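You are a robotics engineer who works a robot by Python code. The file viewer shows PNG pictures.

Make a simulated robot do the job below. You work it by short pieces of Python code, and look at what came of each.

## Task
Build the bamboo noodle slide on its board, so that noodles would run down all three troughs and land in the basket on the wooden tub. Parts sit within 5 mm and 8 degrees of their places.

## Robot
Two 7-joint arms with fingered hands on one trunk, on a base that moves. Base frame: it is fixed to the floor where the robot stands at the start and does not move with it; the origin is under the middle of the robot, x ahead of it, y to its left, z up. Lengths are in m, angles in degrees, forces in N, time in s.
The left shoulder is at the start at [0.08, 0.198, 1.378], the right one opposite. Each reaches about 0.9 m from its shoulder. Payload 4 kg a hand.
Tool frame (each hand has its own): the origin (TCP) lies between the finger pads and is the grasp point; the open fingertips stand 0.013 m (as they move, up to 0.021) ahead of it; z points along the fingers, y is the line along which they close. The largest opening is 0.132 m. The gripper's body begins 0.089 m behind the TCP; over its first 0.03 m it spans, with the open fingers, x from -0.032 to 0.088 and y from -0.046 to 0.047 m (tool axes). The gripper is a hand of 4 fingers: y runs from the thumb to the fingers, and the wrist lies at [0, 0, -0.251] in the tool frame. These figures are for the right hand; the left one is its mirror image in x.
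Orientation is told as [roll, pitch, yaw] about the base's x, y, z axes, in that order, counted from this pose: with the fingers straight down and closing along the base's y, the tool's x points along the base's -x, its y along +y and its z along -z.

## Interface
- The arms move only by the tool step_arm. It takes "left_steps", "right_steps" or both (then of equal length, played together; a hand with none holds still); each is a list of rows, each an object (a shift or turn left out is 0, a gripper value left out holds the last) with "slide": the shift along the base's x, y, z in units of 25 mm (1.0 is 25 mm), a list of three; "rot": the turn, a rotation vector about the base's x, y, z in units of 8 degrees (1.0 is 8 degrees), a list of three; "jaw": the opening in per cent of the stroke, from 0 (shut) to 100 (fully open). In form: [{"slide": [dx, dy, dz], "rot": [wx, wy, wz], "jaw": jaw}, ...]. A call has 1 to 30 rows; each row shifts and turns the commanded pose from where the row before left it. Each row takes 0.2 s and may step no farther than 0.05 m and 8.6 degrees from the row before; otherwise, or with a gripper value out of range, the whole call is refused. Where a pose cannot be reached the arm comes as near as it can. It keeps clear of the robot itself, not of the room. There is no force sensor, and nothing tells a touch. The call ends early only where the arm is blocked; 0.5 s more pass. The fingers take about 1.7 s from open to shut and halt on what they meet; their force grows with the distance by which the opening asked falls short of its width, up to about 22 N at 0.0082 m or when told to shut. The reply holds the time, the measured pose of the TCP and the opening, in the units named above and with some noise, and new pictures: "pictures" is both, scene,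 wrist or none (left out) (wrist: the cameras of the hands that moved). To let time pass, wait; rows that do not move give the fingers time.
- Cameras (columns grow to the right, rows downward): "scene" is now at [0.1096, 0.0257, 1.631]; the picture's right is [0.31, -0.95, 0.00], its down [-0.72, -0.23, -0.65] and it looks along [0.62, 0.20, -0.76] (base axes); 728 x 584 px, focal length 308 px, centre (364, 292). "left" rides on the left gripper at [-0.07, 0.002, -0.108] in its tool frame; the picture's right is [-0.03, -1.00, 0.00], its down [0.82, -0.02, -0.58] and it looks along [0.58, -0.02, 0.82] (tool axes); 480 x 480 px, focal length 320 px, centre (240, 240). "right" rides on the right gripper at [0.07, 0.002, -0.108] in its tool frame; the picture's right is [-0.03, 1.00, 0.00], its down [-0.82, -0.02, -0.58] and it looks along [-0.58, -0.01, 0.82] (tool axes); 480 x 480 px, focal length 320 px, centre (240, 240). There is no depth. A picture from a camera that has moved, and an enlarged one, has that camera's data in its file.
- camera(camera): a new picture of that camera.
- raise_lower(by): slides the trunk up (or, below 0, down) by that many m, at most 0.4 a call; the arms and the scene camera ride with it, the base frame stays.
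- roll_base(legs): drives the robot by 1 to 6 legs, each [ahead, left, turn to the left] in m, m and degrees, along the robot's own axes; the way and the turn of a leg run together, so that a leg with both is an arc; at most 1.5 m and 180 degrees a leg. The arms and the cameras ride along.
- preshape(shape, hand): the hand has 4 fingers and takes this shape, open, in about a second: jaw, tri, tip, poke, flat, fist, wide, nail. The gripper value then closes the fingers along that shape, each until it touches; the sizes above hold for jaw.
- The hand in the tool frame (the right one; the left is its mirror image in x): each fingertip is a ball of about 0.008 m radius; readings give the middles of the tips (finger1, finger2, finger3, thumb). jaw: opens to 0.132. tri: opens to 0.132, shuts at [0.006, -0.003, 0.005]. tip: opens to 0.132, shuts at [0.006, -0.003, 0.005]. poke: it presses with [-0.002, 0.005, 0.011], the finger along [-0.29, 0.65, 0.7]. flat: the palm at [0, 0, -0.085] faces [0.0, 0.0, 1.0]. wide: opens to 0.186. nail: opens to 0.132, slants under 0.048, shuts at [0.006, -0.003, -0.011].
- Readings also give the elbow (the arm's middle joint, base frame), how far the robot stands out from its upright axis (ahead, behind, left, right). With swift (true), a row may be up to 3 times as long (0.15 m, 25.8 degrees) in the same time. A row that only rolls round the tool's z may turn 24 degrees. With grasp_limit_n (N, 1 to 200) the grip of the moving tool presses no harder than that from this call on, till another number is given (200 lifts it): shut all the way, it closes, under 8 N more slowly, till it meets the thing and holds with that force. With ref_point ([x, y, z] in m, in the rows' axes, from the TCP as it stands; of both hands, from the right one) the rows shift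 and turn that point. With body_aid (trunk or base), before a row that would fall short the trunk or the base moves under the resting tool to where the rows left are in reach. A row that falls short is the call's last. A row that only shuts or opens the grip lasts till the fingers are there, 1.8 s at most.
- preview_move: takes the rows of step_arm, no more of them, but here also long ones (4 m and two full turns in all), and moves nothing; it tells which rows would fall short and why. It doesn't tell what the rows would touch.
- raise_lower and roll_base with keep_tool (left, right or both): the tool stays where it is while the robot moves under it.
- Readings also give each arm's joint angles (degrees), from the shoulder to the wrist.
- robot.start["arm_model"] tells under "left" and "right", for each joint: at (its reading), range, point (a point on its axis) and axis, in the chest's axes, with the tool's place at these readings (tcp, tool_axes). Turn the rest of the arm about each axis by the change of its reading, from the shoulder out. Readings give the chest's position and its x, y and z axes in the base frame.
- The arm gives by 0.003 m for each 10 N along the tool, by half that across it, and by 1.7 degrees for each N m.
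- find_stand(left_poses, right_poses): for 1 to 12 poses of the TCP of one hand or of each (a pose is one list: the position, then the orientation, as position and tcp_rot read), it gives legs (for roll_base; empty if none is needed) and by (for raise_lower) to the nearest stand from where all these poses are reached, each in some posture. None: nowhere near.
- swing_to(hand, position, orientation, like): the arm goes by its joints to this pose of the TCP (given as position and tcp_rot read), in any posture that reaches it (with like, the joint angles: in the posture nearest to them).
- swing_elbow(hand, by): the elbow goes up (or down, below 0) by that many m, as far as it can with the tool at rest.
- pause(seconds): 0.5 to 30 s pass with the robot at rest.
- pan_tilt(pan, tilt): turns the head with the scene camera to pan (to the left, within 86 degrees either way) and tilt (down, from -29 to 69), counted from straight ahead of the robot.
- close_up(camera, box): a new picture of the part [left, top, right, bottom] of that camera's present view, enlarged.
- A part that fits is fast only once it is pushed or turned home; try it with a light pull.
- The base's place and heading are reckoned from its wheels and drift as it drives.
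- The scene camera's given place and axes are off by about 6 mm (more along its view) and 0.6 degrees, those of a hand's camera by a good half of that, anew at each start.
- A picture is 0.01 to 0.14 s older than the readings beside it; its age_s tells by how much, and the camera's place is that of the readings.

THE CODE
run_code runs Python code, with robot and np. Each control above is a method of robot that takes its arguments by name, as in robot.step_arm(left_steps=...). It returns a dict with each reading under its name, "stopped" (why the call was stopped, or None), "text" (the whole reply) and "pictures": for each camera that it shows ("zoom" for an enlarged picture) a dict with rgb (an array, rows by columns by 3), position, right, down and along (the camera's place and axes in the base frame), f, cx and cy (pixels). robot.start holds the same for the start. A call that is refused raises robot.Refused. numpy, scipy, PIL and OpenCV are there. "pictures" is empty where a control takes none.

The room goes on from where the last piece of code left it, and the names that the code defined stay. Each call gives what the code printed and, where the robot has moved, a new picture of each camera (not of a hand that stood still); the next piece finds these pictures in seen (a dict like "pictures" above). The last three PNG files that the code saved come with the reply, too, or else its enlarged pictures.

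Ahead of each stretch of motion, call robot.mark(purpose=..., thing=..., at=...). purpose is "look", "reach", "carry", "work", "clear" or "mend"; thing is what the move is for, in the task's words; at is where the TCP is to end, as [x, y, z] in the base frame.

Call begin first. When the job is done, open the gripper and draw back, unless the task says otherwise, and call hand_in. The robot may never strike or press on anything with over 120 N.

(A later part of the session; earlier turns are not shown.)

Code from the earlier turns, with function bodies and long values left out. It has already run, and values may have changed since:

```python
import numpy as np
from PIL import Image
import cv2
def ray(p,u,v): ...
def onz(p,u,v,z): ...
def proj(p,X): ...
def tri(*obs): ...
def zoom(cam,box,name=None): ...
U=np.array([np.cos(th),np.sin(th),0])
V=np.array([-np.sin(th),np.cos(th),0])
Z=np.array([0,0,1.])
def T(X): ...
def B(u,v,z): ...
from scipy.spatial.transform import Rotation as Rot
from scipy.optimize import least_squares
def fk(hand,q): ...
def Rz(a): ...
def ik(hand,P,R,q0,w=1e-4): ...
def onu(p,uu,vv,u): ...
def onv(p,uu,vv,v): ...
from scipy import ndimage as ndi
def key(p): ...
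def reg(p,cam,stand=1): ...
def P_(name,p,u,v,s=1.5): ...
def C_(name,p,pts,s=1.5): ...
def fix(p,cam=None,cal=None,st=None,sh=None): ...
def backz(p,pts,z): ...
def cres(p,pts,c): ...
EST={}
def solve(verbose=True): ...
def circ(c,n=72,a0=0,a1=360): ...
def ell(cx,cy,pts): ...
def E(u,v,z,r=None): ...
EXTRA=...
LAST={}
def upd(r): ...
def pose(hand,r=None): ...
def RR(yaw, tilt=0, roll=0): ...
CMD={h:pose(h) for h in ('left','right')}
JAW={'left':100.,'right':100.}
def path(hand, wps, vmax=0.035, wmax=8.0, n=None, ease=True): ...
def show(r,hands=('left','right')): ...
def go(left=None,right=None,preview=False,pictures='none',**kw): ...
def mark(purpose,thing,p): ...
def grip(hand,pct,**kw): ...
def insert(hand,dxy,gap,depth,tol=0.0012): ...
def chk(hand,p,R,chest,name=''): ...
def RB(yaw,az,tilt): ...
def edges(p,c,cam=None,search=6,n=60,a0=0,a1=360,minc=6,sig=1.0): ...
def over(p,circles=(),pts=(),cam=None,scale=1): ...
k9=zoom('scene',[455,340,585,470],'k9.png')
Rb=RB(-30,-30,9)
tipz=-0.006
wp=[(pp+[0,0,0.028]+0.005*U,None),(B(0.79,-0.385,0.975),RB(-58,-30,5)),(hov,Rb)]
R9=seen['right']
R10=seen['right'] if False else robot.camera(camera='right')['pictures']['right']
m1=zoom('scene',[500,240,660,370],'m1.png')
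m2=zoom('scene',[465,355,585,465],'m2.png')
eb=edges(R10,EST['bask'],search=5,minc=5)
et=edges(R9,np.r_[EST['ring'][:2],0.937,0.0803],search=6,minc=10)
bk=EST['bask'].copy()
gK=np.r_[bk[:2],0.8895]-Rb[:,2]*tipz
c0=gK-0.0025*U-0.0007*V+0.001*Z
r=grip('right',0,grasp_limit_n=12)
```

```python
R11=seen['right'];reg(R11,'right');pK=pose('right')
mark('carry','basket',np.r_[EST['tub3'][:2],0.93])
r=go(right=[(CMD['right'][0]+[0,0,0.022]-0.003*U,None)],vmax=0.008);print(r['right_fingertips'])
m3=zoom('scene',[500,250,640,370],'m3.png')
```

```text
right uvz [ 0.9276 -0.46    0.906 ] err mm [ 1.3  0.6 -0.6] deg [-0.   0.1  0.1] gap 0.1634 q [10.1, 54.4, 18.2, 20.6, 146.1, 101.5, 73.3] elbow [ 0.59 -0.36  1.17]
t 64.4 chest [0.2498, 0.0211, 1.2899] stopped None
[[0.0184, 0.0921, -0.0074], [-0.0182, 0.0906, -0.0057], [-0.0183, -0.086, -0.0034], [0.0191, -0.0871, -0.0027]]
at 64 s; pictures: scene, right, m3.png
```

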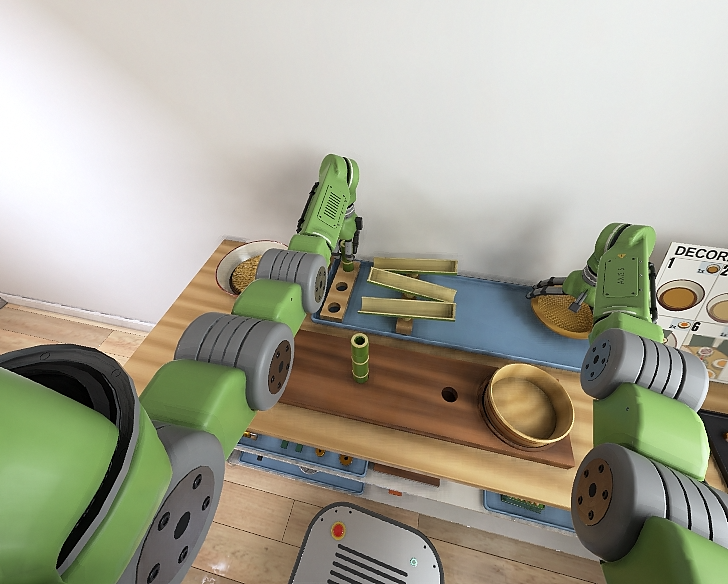

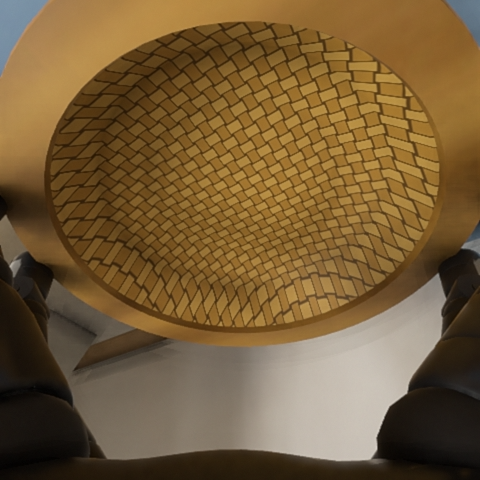

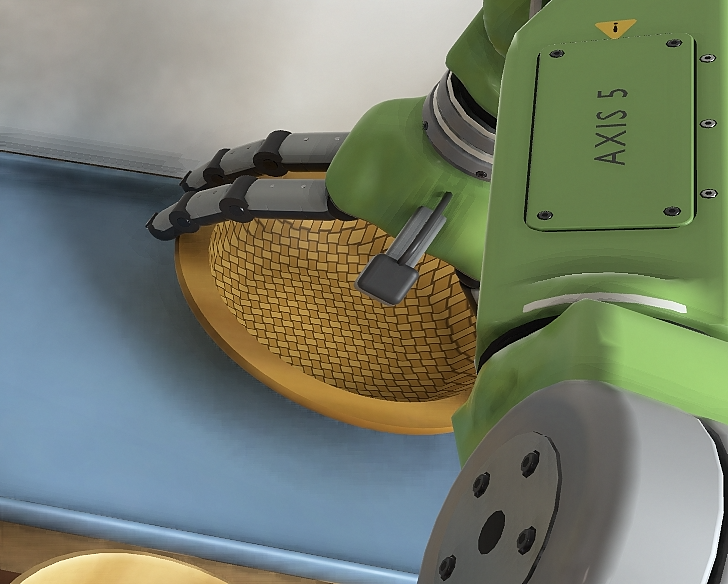

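```python
def edges2d(p,y,search=6,minc=5,sig=1.0,sign=0):
    t=np.roll(y,-1,0)-np.roll(y,1,0);t/=np.linalg.norm(t,axis=1)[:,None];nr=np.c_[t[:,1],-t[:,0]]
    cen=y.mean(0);nr*=np.sign(((y-cen)*nr).sum(1))[:,None]
    im=ndi.gaussian_filter(p['rgb'].astype(float),(sig,sig,0));H,W=im.shape[:2];out=[];ss=np.arange(-search,search+.01,0.25)
    for i in range(len(y)):
        q=y[i]+ss[:,None]*nr[i]
        if q.min()<2 or q[:,0].max()>W-3 or q[:,1].max()>H-3: continue
        pr=np.stack([ndi.map_coordinates(im[...,k],[q[:,1]-.5,q[:,0]-.5],order=1) for k in range(3)],1)
        gr=np.gradient(pr,axis=0)*4;g=np.linalg.norm(gr,axis=1) if sign==0 else sign*gr.mean(1);j=g.argmax()
        if g[j]>minc and 0<j<len(ss)-1: out.append(q[j])
    return np.array(out)
def circ3(x,r,n=120):
    Q=Rot.from_rotvec(x[3]*U+x[4]*V).as_matrix();a=np.linspace(0,2*np.pi,n,endpoint=False)
    return x[:3]+(Q@np.c_[r*np.cos(a),r*np.sin(a),0*a].T).T
def res3(pf,pts,x,r):
    Q=Rot.from_rotvec(x[3]*U+x[4]*V).as_matrix()
    q=dict(pf);q.update(position=Q.T@(pf['position']-x[:3]),right=Q.T@pf['right'],down=Q.T@pf['down'],along=Q.T@pf['along'])
    return cres(q,pts,np.array([0,0,0,r]))
e_in=edges2d(R10,proj(fix(R10),circ(np.r_[bk[:3],0.0675],80)),search=7,minc=3,sign=1)
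rin=least_squares(lambda x:cres(fix(R10),e_in,np.r_[x[:2],bk[2],x[2]]),np.r_[bk[:2],0.067],loss='soft_l1').x;print(T(np.r_[rin[:2],0]),rin[2]);rin=rin[2]
def basketpose(p,x0):
    pf=fix(p,'right');x=x0.copy()
    for sr in (12,5):
        ei=edges2d(p,proj(pf,circ3(x,rin,80)),search=sr,minc=3,sign=1);eo=edges2d(p,proj(pf,circ3(x,bk[3],120)),search=sr,minc=6)
        x=least_squares(lambda x:np.r_[res3(pf,ei,x,rin),res3(pf,eo,x,bk[3])],x,loss='cauchy',f_scale=1.0,x_scale=[.001]*3+[.01]*2).x
    im=over(p,[],np.r_[ei,eo],'right')
    for q in np.r_[proj(pf,circ3(x,rin)),proj(pf,circ3(x,bk[3]))]: cv2.circle(im,(int(q[0]),int(q[1])),1,(255,0,255),-1)
    return x,im
x1,i1=basketpose(R11,np.r_[bk[:3],0,0]);print('at grip',T(x1[:3]),np.degrees(x1[3:]),T(x1[:3]-pK[0]))
x2,i2=basketpose(seen['right'],np.r_[bk[:3]+pose('right')[0]-pK[0],0,0]);print('now',T(x2[:3]),np.degrees(x2[3:]),T(x2[:3]-pose('right')[0]))
Image.fromarray(np.hstack([i1,i2])).save('o1.png')
```

```text
[ 0.9323 -0.4616  0.    ] 0.06867318247812987
at grip [ 0.9298 -0.461   0.894 ] [ 1.2094 -0.8003] [ 0.0011 -0.0001  0.0097]
now [ 0.9275 -0.46    0.9151] [ 0.6    -0.2814] [-0.     -0.      0.0091]
at 64 s; pictures: o1.png
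```

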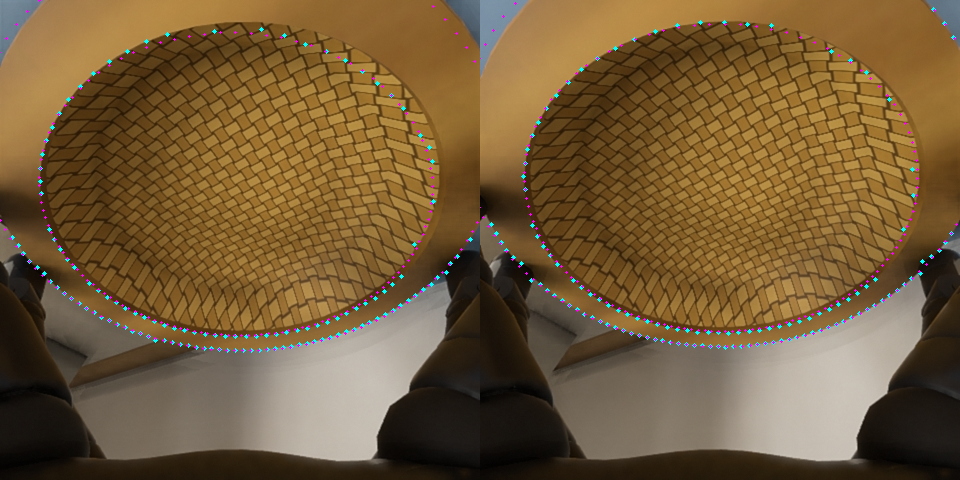

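```python
tb=EST['tub3'].copy();offK=B(0.0005,0.0008,0)[:2]
aim=np.r_[tb[:2]-offK,0.972]+0.0005*V
p0=CMD['right'][0]
wp=[(p0+[0,0,0.035]-0.025*U+0.012*V,None),(B(0.82,-0.405,0.976),None),(aim+[0,0,0.003]+0.03*U-0.012*V,None),(aim+[0,0,-0.010],None)]
r_=go(right=wp,preview=True,vmax=0.026)
if 'every row' in r_['text']:
    r=go(right=wp,vmax=0.026);print(r['right_fingertips'])
    m4=zoom('scene',[455,325,595,465],'m4.png')
```

```text
14 rows: every row is in reach
right fingertips at the last pose, as now bent (base frame): [[0.724, 0.04, 0.966], [0.759, 0.034, 0.971], [0.737, -0.141, 0.968], [0.701, -0.138, 0.962]]
right uvz [ 0.6543 -0.3308  0.9605] err mm [ 0.9 -0.5 -1.5] deg [-0.   0.1  0.1] gap 0.1626 q [0.5, -38.7, 89.7, 72.4, 110.7, 153.8, 47.3] elbow [ 0.34 -0.28  1.07]
t 68.5 chest [0.2486, 0.02, 1.2805] stopped None
[[0.0184, 0.0921, -0.0074], [-0.0182, 0.0906, -0.0057], [-0.0183, -0.086, -0.0034], [0.0179, -0.0872, -0.0033]]
at 68 s; pictures: scene, right, m4.png
```

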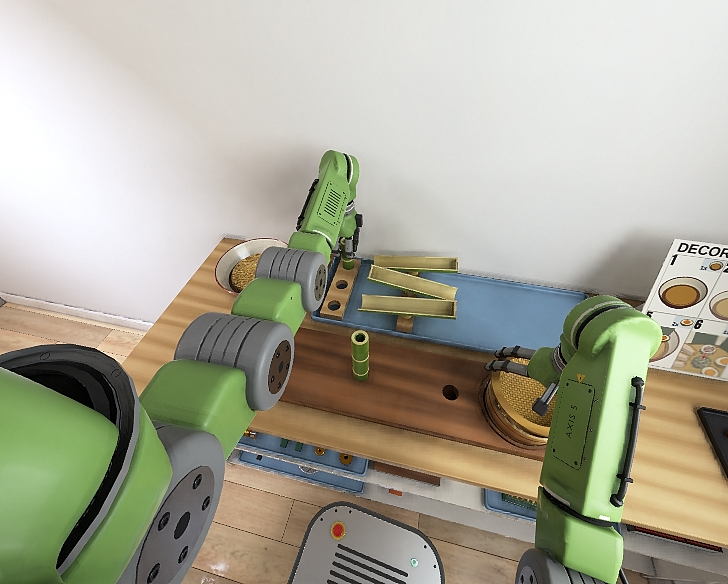

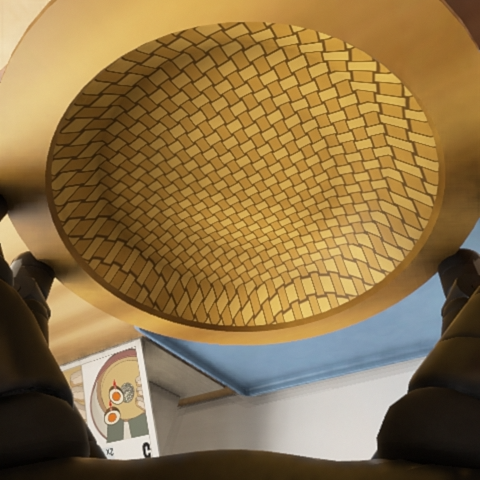

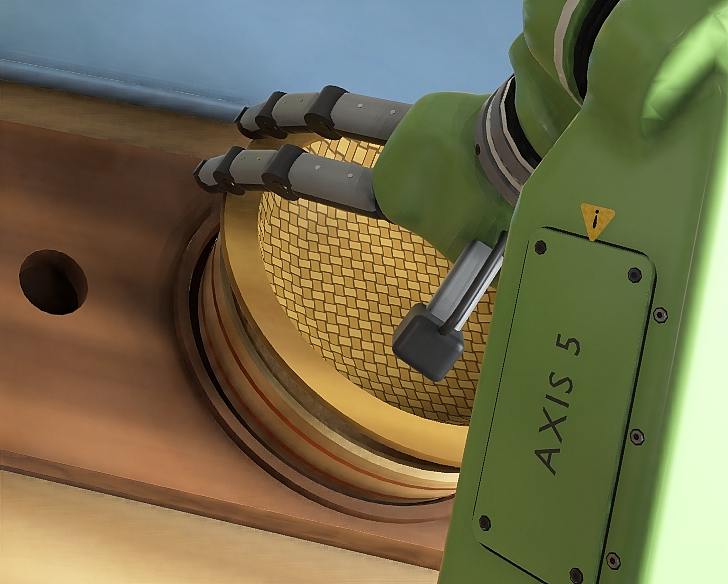

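```python
x3,i3=basketpose(seen['right'],np.r_[pose('right')[0]+[0,0,0.009],0,0]);print('now',T(x3[:3]),np.degrees(x3[3:]),T(x3[:3]-pose('right')[0]))
c0=CMD['right'][0]
r=go(right=[(np.r_[c0[:2],0.9305]-0.0005*U,None)],vmax=0.009);print(r['right_fingertips'])
m4=zoom('scene',[455,325,595,465],'m4.png')
```

```text
now [ 0.6544 -0.3307  0.9684] [ 1.5534 -0.1604] [0.0001 0.0001 0.0079]
right uvz [ 0.6544 -0.3317  0.9339] err mm [ 1.4 -1.5  3.4] deg [-0.2 -0.1  0.1] gap 0.1627 q [0.4, -36.5, 81.1, 77.2, 114.5, 149.2, 51.3] elbow [ 0.34 -0.28  1.05]
t 70.0 chest [0.2461, 0.0201, 1.28] stopped None
[[0.0184, 0.0921, -0.0074], [-0.0182, 0.0906, -0.0057], [-0.0183, -0.086, -0.0034], [0.0179, -0.0872, -0.0033]]
at 70 s; pictures: scene, right, m4.png
```

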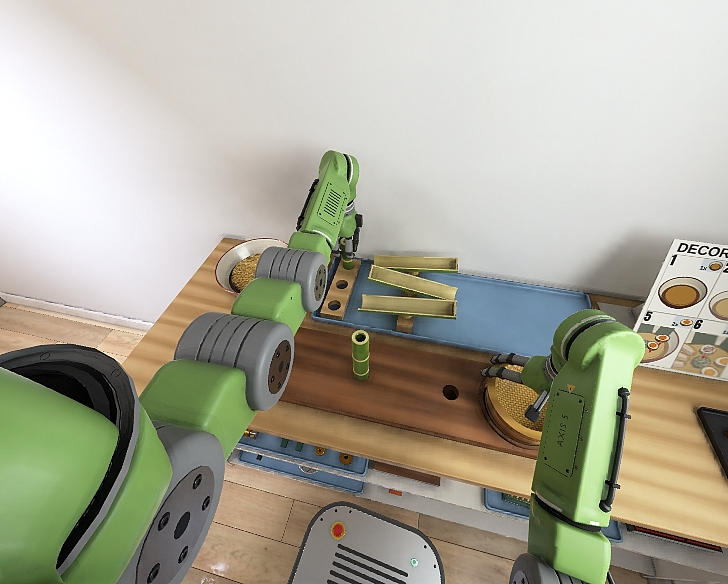

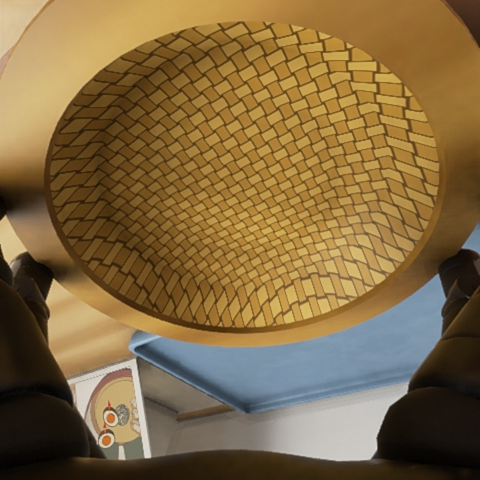

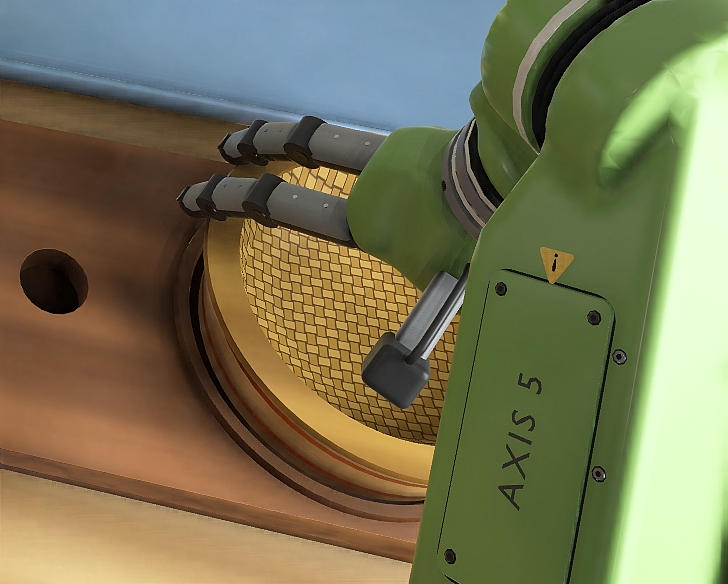

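```python
mark('clear','basket',B(0.53,-0.46,0.94))
r=upd(robot.step_arm(right_steps=[{'slide':[0,0,0.12],'jaw':100.},{'jaw':100.},{'jaw':100.}]));JAW['right']=100.;CMD['right']=(CMD['right'][0]+[0,0,0.003],CMD['right'][1]);show(r)
h3=EST['h3'][:3].copy()
pr=CMD['right'][0];pl=pose('left')[0];cl=CMD['left'][0]
wr=[(pr+[0,0,0.028],None),(B(0.60,-0.40,0.975),RB(5,0,10),70),(B(0.53,-0.47,0.94),RB(60,60,15),34)]
wl=[(cl+[0,0,0.03]-0.001*U,None),(B(0.972,0.125,1.03),None),(B(0.91,0.06,1.058),None),(B(0.78,-0.06,1.05),None),(B(0.675,-0.16,0.995),None),(np.r_[h3[:2],0.971]+0.001*V,None)]
r_=go(left=wl,right=wr,preview=True,vmax=0.03)
```

```text
left uvz [0.9823 0.1357 0.939 ] err mm [-3.  -2.1  2. ] deg [-0.2  0.5 -0. ] gap 0.0136 q [7.1, 64.7, 0.4, 35.5, 141.4, 116.6, -41.2] elbow [0.65 0.12 1.17]
right uvz [ 0.6541 -0.3308  0.9328] err mm [ 1.1 -0.5 -0.7] deg [-0.   0.1  0.2] gap 0.1846 q [0.5, -36.6, 81.3, 77.0, 114.4, 149.5, 51.1] elbow [ 0.34 -0.28  1.05]
t 71.1 chest [0.2465, 0.0209, 1.2814] stopped None
20 rows: right hand would fall short: row 6, 7, 8, 9, 10, 11, 12, 13, 14, 15, 16, 17, 18, 19, 20 (row 6: the arm would meet the robot's body; short by 0.017 m and 5.0 degrees; the last pose is in reach with the trunk moved by 0.1 m; with body_aid the robot looks for a place from which the rows are in reach)
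left fingertips at the last pose, as now bent (base frame): [[0.657, 0.094, 0.968], [0.671, 0.061, 0.968], [0.691, 0.069, 0.971], [0.676, 0.103, 0.972]]
right fingertips at the last pose, as now bent (base frame): [[0.568, -0.237, 0.946], [0.571, -0.203, 0.957], [0.773, -0.229, 0.956], [0.767, -0.264, 0.948]]
at 71 s; pictures: scene, right
```

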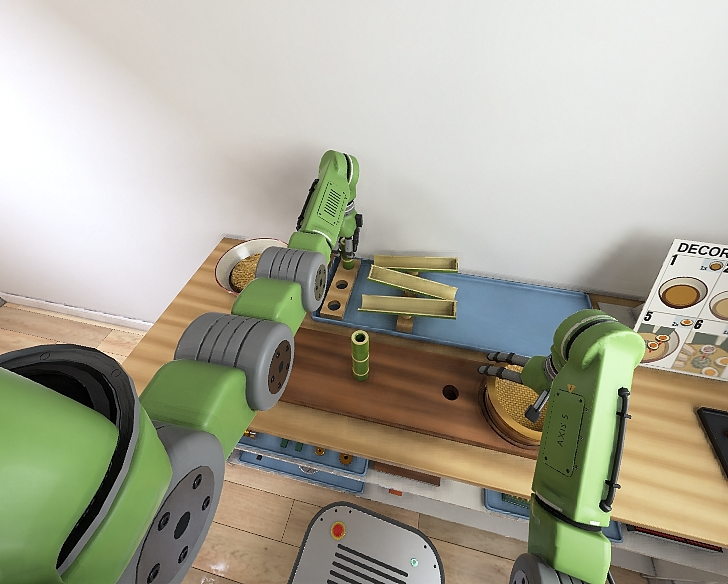

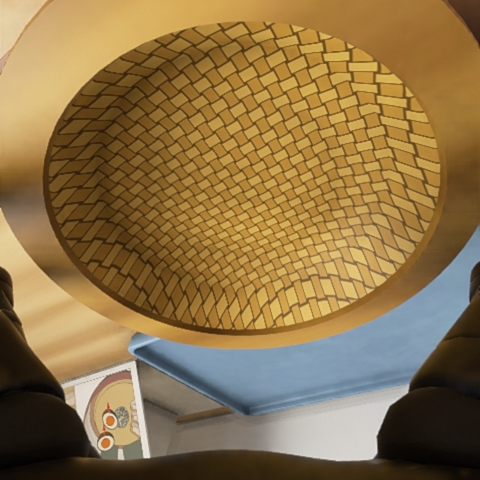

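```python
wr=[(pr+[0,0,0.028],None),(B(0.73,-0.385,0.975),RB(15,0,7),70),(B(0.80,-0.43,0.96),RB(110,120,14),34)]
r_=go(left=wl,right=wr,preview=True,vmax=0.03)
```

```text
20 rows: every row is in reach
left fingertips at the last pose, as now bent (base frame): [[0.657, 0.094, 0.968], [0.671, 0.061, 0.968], [0.691, 0.069, 0.971], [0.676, 0.103, 0.972]]
right fingertips at the last pose, as now bent (base frame): [[0.845, -0.173, 0.971], [0.82, -0.148, 0.981], [0.969, -0.009, 0.971], [0.992, -0.036, 0.965]]
at 71 s; pictures: scene
```

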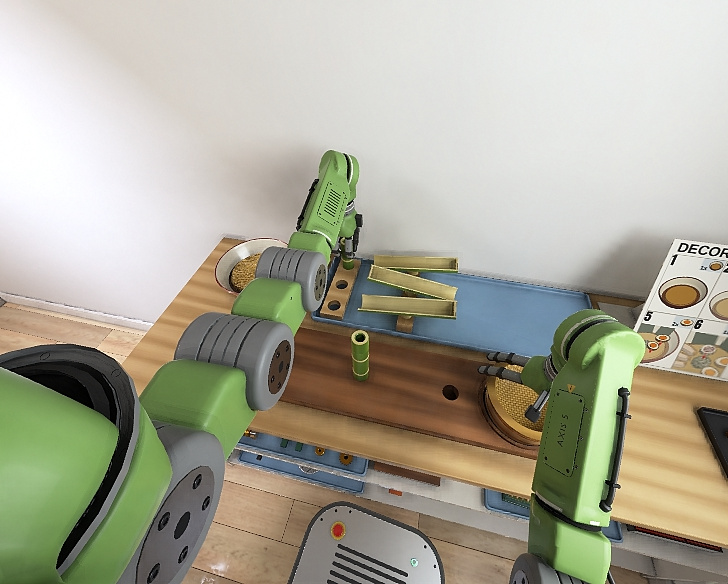

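```python
n0=zoom('left',[170,170,330,330])
mark('carry','short bamboo post',np.r_[h3[:2],0.94])
r=go(left=wl,right=wr,vmax=0.03)
n1=zoom('left',[195,95,290,190]);n3=zoom('left',[170,170,330,330]);n2=zoom('scene',[420,350,480,415],'n2.png')
Image.fromarray(np.hstack([n1['rgb'],n0['rgb'],n3['rgb']])).save('n1.png')
pr_=robot.camera(camera='right')['pictures']['right'];c=proj(fix(pr_,'right'),h3+[0,0,0.02]);print(c)
n4=zoom('right',[c[0]-50,c[1]-50,c[0]+50,c[1]+50],'n4.png')
```

```text
left uvz [ 0.6498 -0.1826  0.9751] err mm [-3.  -0.3  4.1] deg [ 0.   0.3 -0.2] gap 0.0136 q [-40.3, -12.0, 84.3, 48.7, 105.6, 159.2, -26.9] elbow [0.43 0.02 1.1 ]
right uvz [ 0.8002 -0.4292  0.958 ] err mm [ 0.2  0.8 -2. ] deg [0.2 0.  0.4] gap 0.0628 q [15.8, 34.5, 55.4, 11.8, 130.1, 147.2, -97.9] elbow [ 0.54 -0.37  1.18]
t 76.3 chest [0.2476, 0.0188, 1.28] stopped None
[284.4062 351.7925]
at 76 s; pictures: scene, right, left, n2.png, n1.png, n4.png
```

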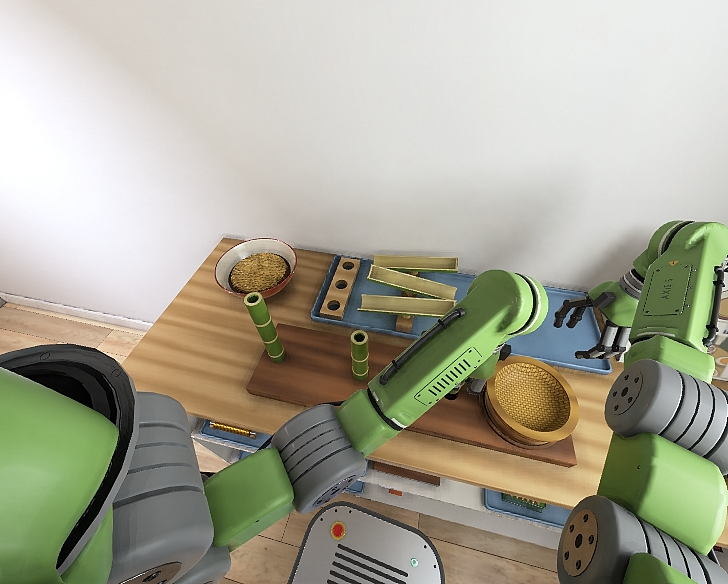

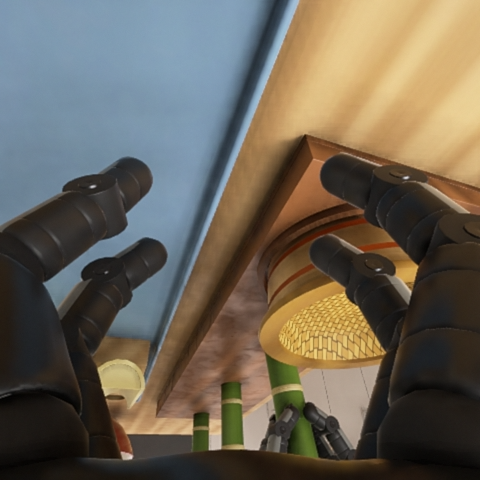

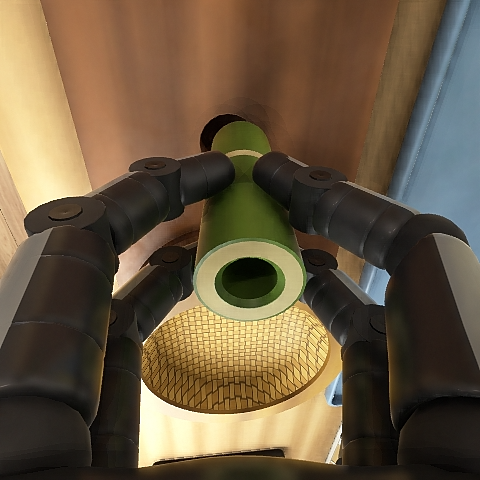

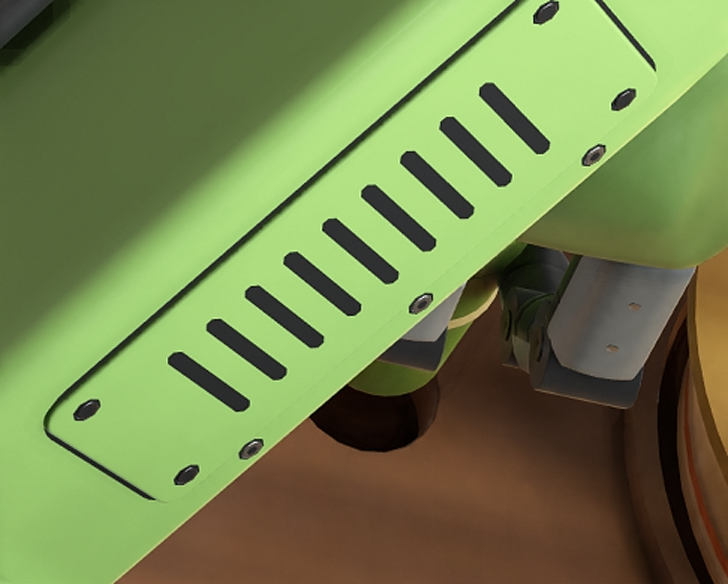

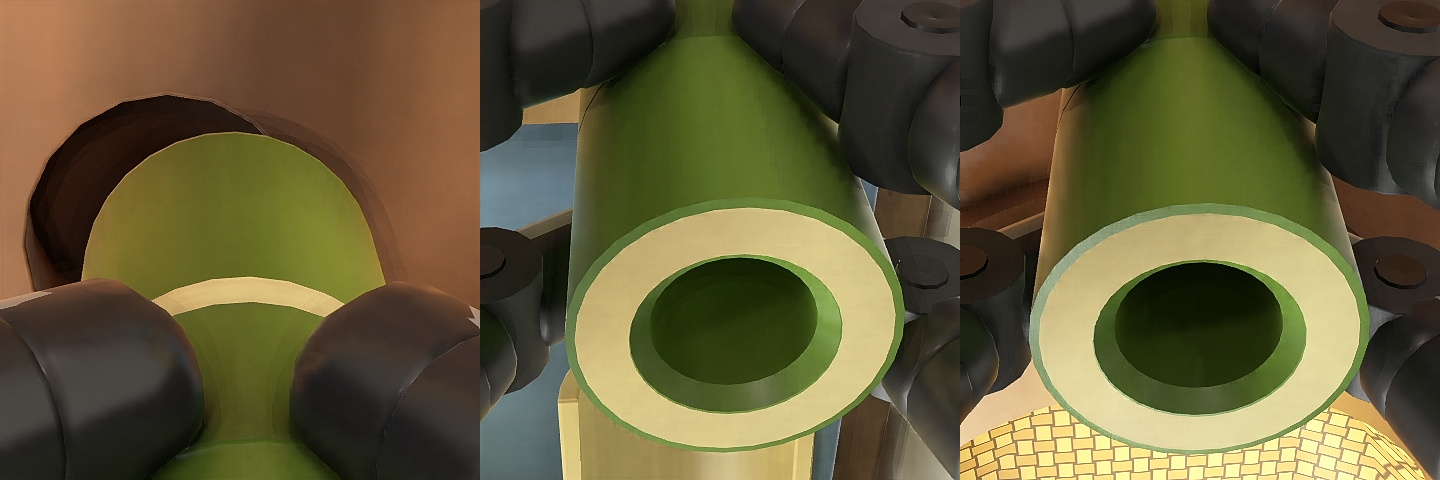

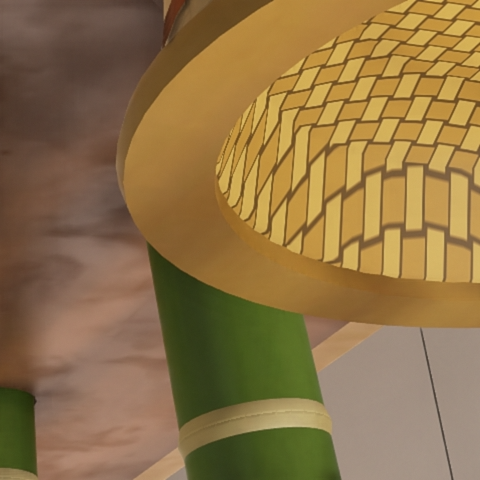

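```python
reg(n1,'left');reg(n2,'scene');reg(n4,'right')
C_('h3',n1,[(35,275),(25,240),(28,202),(48,162),(78,128),(118,106),(165,94),(210,101),(250,120)],2)
C_('h3',n2,[(313,422),(335,441),(365,451),(398,449),(425,432),(439,400)],2)
solve(['h3'])
h3=EST['h3'][:3].copy()
foot1=np.array([(84,268),(88,235),(100,205),(122,178),(150,155),(185,138),(230,132),(270,136),(310,157),(342,183),(365,222),(378,262)],float)
foot2=np.array([(352,388),(375,395),(400,394),(422,386),(437,370)],float)
top=np.array([(1030,330),(1067,252),(1197,203),(1330,245),(1369,322),(1330,402),(1197,455),(1078,415)],float)-[960,0]
Lc=1.0313-0.8962+0.0 # unused
Lc=(EST['pC'][2]-0.8608)
def postres(x):
    ax=Rot.from_rotvec(x[3]*U+x[4]*V).as_matrix()[:,2]
    xt=np.r_[x[:3]+ax*x[5],x[3:5]]
    return np.r_[res3(fix(n1),foot1,x[:5],0.0167),res3(fix(n2),foot2,x[:5],0.0167),res3(fix(n3),top,xt,0.0168),(x[5]-Lc)/0.0007]
sol=least_squares(postres,np.r_[h3+[0,0,0.014],0,0,Lc],x_scale=[.001]*3+[.01,.01,.001]);x=sol.x
print('foot',T(x[:3]),'lean about u,v',np.degrees(x[3:5]),'len',x[5],Lc,'rms',np.sqrt((sol.fun**2).mean()));print('hole-foot',T(h3-x[:3]),'TCP',T(pose('left')[0]))
```

```text
pt prk_fr ('scene', 1) [-5.9  1.1]
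  cir h1 ('scene', 1) 2.9
  cir tub3 ('right', 1) 2.1
  cir tub3 ('right', 1) 1.9
cost 140.5 stand {0: array([ 0.0012, -0.0001,  0.0002])}
scene [ 1.  -2.1  0.4] [-0.18 -0.17 -0.1 ]
left [-0.1  2.2  3.1] [ 0.01 -0.05 -0.05]
right [-0.   0.8  0.3] [-0.01  0.44 -0.24]
h3 [ 0.653  -0.1832  0.8823] [0.0178] sd [0.4 0.4 1.6 0.1]
foot [ 0.6586 -0.1815  0.9001] lean about u,v [ 0.3378 -4.1953] len 0.11180354574881407 0.11281090179569031 rms 1.4161541112612244
hole-foot [-0.0057 -0.0017 -0.0178] TCP [ 0.6498 -0.1826  0.9751]
at 76 s; pictures: none, as the robot has not moved
```

```python
pm,Rm=pose('left');Q=Rot.from_rotvec(-(x[3]*U+x[4]*V)).as_matrix()
foot=x[:3]-[0,0,0.002]
newp=np.r_[h3[:2],h3[2]+0.006]+Q@(pm-foot)
off=pm-CMD['left'][0]
print(T(newp),T(off))
r=go(left=[(newp-off*np.array([0.6,0.6,0.8]),Q@CMD['left'][1])],n=3)
print('miss',T(pose('left')[0]-newp))
n1=zoom('left',[195,95,290,190]);n3=zoom('left',[170,170,330,330]);n2=zoom('scene',[420,350,480,415],'n2.png')
Image.fromarray(np.hstack([n1['rgb'],n3['rgb']])).save('n1.png')
```

```text
[ 0.6498 -0.1838  0.9657] [-0.003  -0.0003  0.0041]
left uvz [ 0.649  -0.1835  0.9663] err mm [-2.6  0.1  3.9] deg [ 0.2  0.2 -0. ] gap 0.0138 q [-38.7, -9.8, 82.6, 45.2, 109.3, 158.8, -26.4] elbow [0.43 0.01 1.11]
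t 77.4 chest [0.2475, 0.0189, 1.2875] stopped None
miss [-0.0008  0.0003  0.0006]
at 77 s; pictures: scene, left, n2.png, n1.png
```

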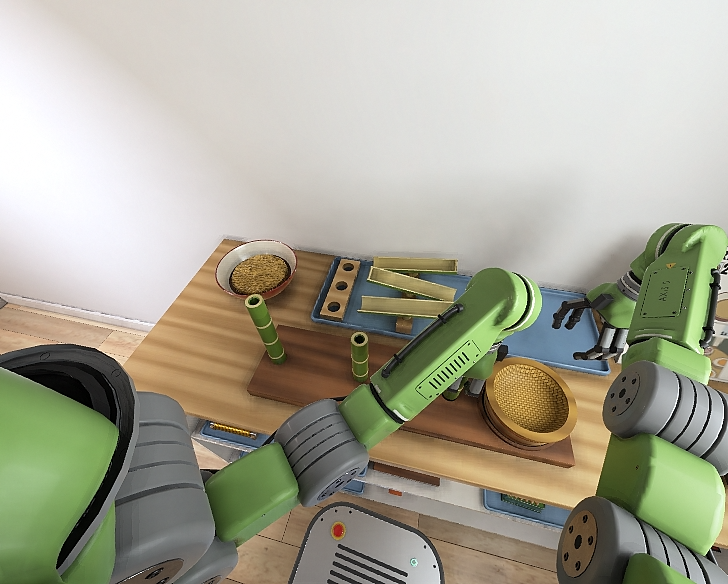

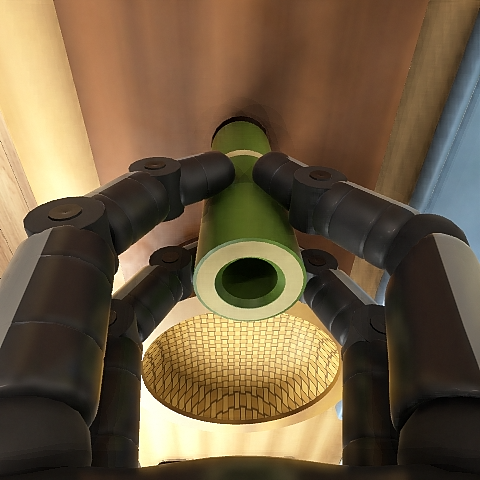

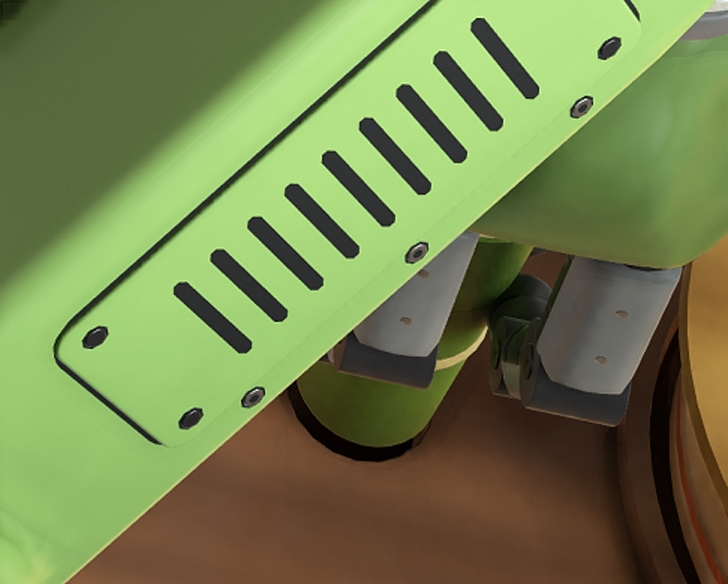

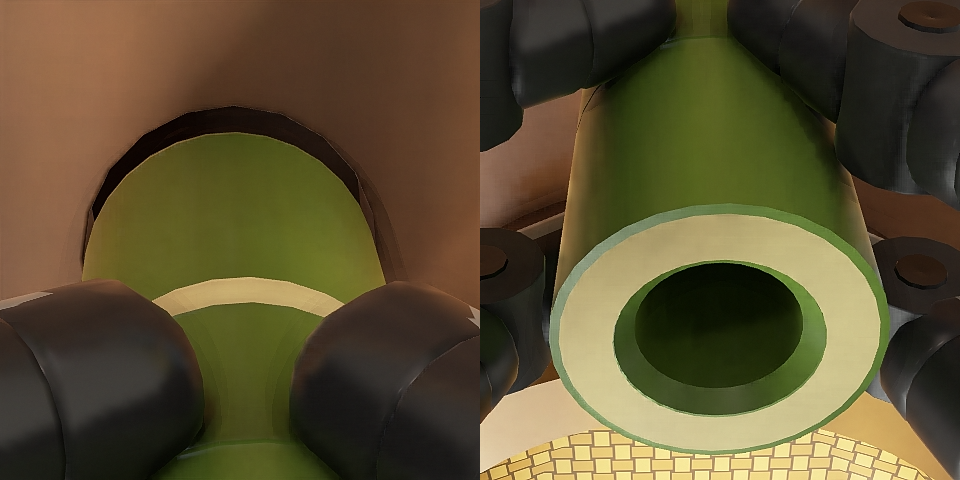

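```python
c0=CMD['left'][0]+0.0004*U
r=go(left=[(c0+[0,0,-0.030],None)],vmax=0.007)
print(r['left_fingertips'])
n1=zoom('left',[195,95,290,190]);n5=zoom('left',[170,170,330,330]);n2=zoom('scene',[420,350,480,415],'n2.png')
Image.fromarray(np.hstack([n1['rgb'],n3['rgb'],n5['rgb']])).save('n1.png')
```

```text
left uvz [ 0.6517 -0.1856  0.937 ] err mm [-0.3 -2.   4.6] deg [ 0.2  0.1 -0. ] gap 0.0141 q [-38.7, -10.2, 76.7, 48.4, 117.0, 149.9, -18.6] elbow [0.43 0.02 1.09]
t 79.1 chest [0.247, 0.0205, 1.2929] stopped None
[[-0.0185, 0.0103, 0.0042], [0.0176, 0.0098, 0.005], [0.0178, -0.0123, 0.0033], [-0.0182, -0.011, 0.0032]]
at 79 s; pictures: scene, left, n2.png, n1.png
```

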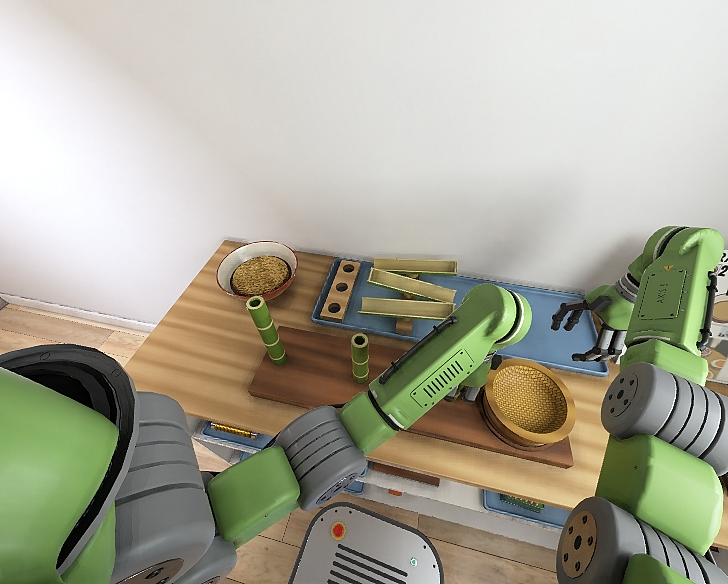

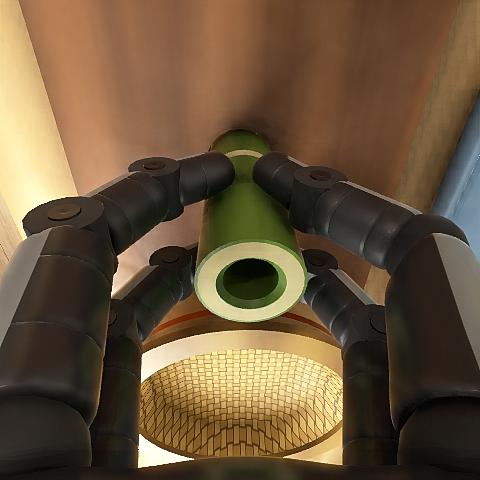

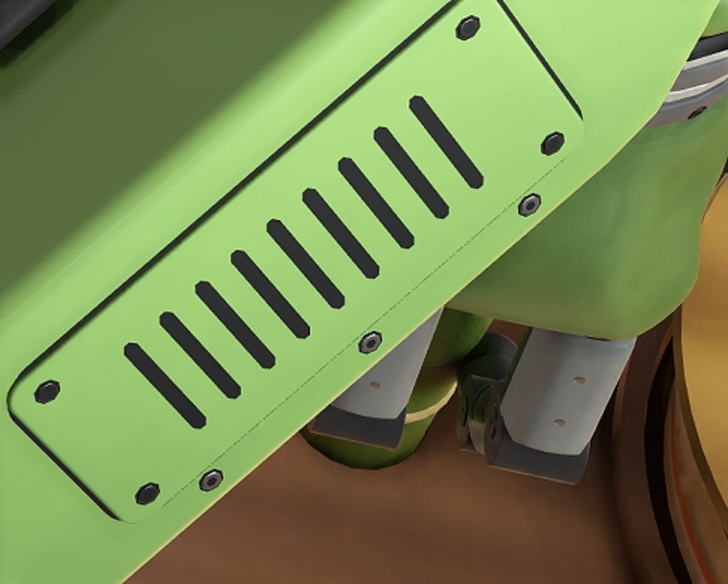

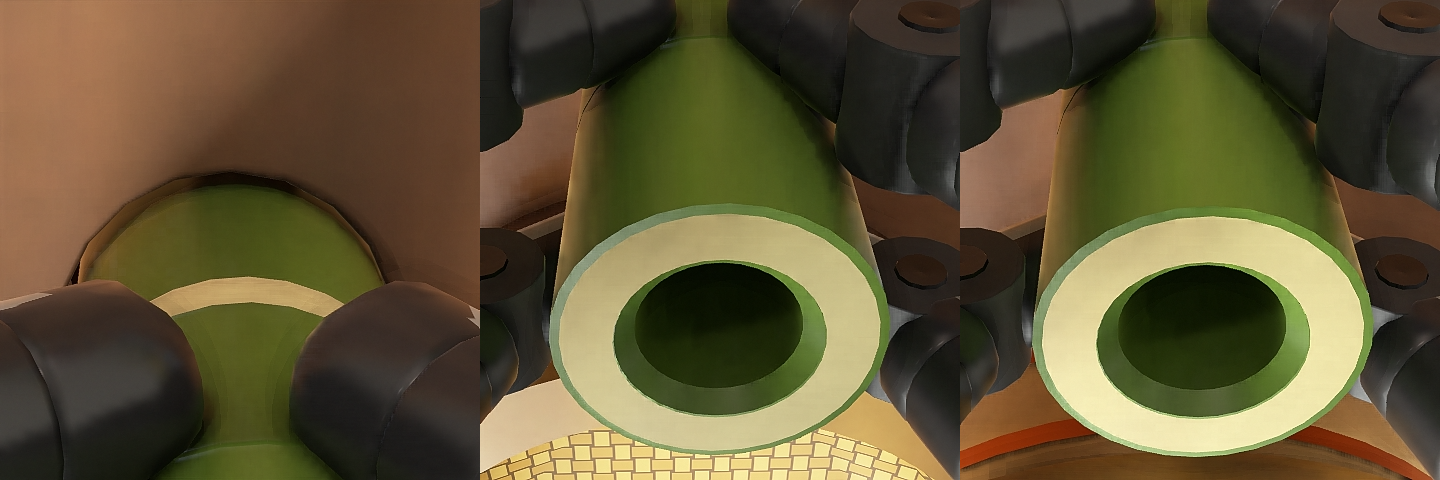

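```python
def tooltri(p,hand,po,uvn,uvf):
    pf=fix(p,hand);P,R=po;sg=1 if hand=='right' else -1
    o,d1=ray(pf,*uvn);_,d2=ray(pf,*uvf);o=R.T@(o-P);d1=R.T@d1;d2=R.T@d2
    sol=np.linalg.lstsq(np.c_[d1,-d2],np.array([0.036*sg,0,0]),rcond=None)[0]
    return o+sol[0]*d1
pr_=robot.camera(camera='right')['pictures']['right'];po=pose('right')
print(LAST['right_fingertips'])
zz=zoom('right',[290,130,480,320]);zz2=zoom('right',[0,130,190,320])
Image.fromarray(np.hstack([zz2['rgb'],zz['rgb']])).save('o1.png')
print(tooltri(pr_,'right',po,(91,185),(98,269)),tooltri(pr_,'right',po,(400,175),(373,264)))
pl_=robot.camera(camera='left')['pictures']['left'];po=pose('left')
print(LAST['left_fingertips']);print(tooltri(pl_,'left',po,(155,165),(165,259)),tooltri(pl_,'left',po,(320,175),(318,261)))
zoom('scene',[540,265,650,375],'o2.png');zoom('right',[240,380,380,470],'o3.png');
```

```text
[[0.0176, 0.0397, 0.0053], [-0.0178, 0.0391, 0.0056], [-0.0187, -0.0395, 0.0052], [0.0177, -0.0397, 0.0067]]
[ 0.0243 -0.0502 -0.0091] [ 0.0285  0.0499 -0.015 ]
[[-0.0185, 0.0103, 0.0042], [0.0176, 0.0098, 0.005], [0.0178, -0.0123, 0.0033], [-0.0182, -0.011, 0.0032]]
[-0.029   0.0266 -0.0158] [-0.0242 -0.0253 -0.0093]
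at 79 s; pictures: o1.png, o2.png, o3.png
```

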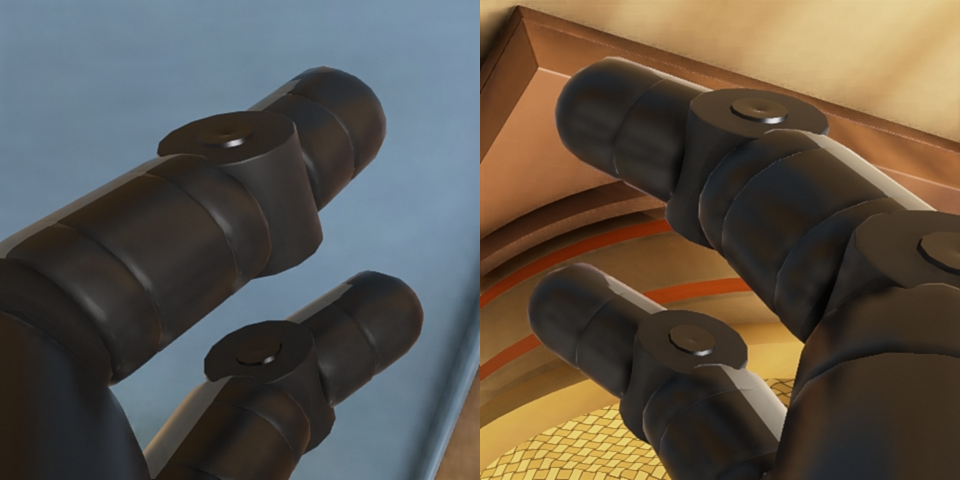

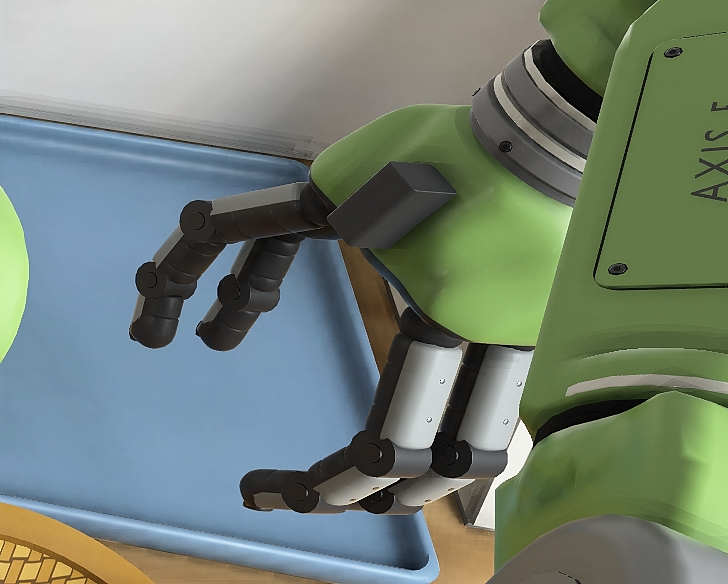

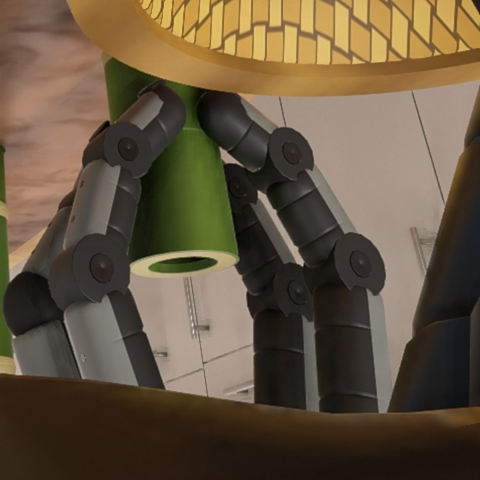

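```python
mark('clear','short bamboo post',np.r_[h3[:2],1.07])
r=grip('left',44)
o1=zoom('left',[170,170,340,340]);reg(o1,'left')
up=LAST['trunk travel left (down, up)'][1];print(up)
by=min(0.137,up)
r=upd(robot.raise_lower(by=by))
for h in CMD: CMD[h]=(CMD[h][0]+[0,0,by],CMD[h][1])
show(r)
o2=zoom('left',[190,90,300,200]);reg(o2,'left')
Image.fromarray(np.hstack([o1['rgb'],o2['rgb']])).save('o1.png')
```

```text
grip 0.059 t 80.7 [ 0.6508 -0.1854  0.9352] None
0.138
left uvz [ 0.652  -0.1851  1.07  ] err mm [ 0.  -1.5  0.6] deg [ 0.2  0.1 -0.1] gap 0.0581 q [-38.7, -10.7, 77.7, 47.7, 117.6, 149.2, -18.0] elbow [0.43 0.02 1.23]
right uvz [ 0.8011 -0.4305  1.0958] err mm [ 1.1 -0.5 -1.2] deg [0.2 0.  0.3] gap 0.0628 q [15.8, 34.1, 54.2, 12.9, 131.2, 145.8, -96.8] elbow [ 0.54 -0.37  1.32]
t 82.9 chest [0.2476, 0.0199, 1.4271] stopped None
at 83 s; pictures: scene, right, left, o1.png
```

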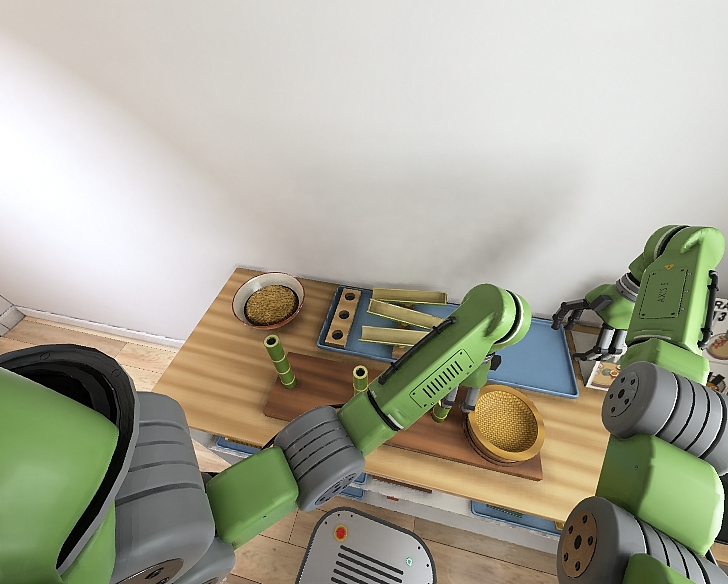

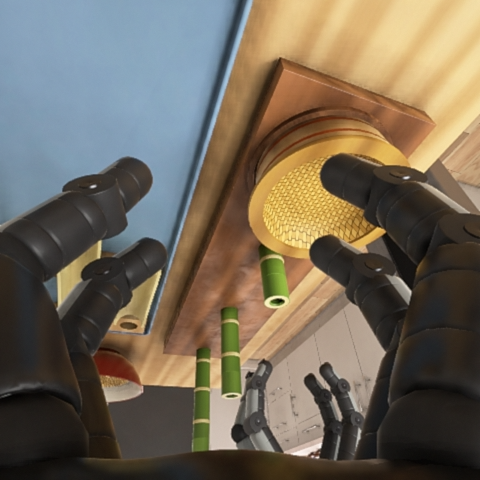

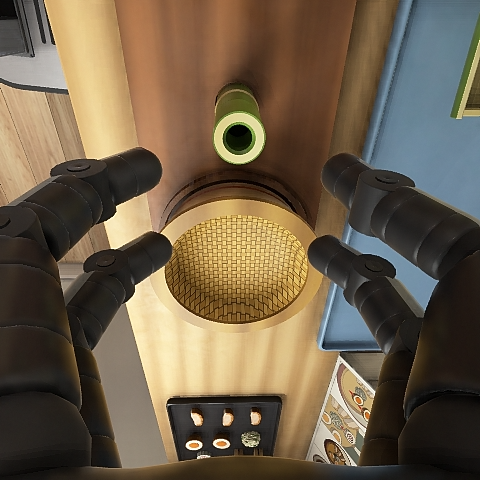

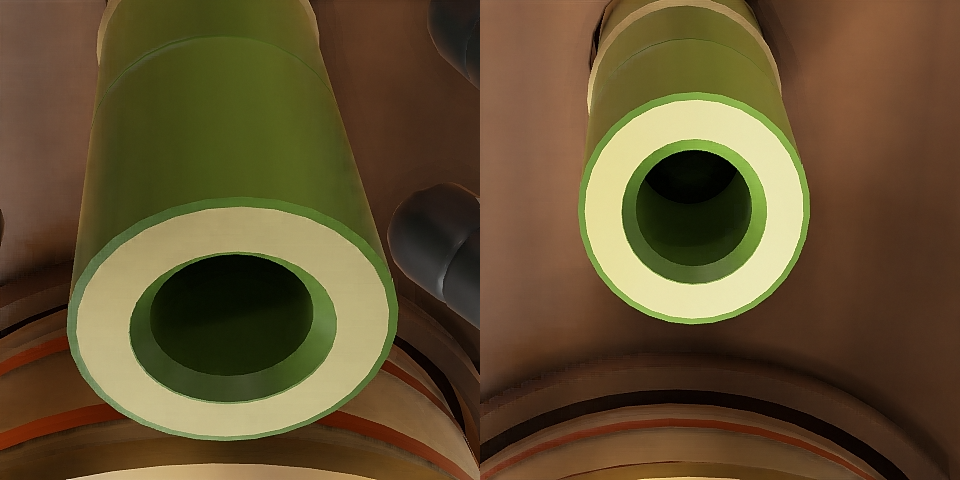

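```python
R12=seen['right'];reg(R12,'right');S12=seen['scene'];reg(S12,'scene');L12=seen['left']
o3=zoom('right',[210,280,335,405]);o4=zoom('scene',[255,325,385,400],'o4.png');o5=zoom('left',[140,160,335,355]);o6=zoom('scene',[455,375,560,470],'o6.png')
Image.fromarray(np.hstack([o3['rgb'],o5['rgb']])).save('o3.png')
```

```text
at 83 s; pictures: o4.png, o6.png, o3.png
```

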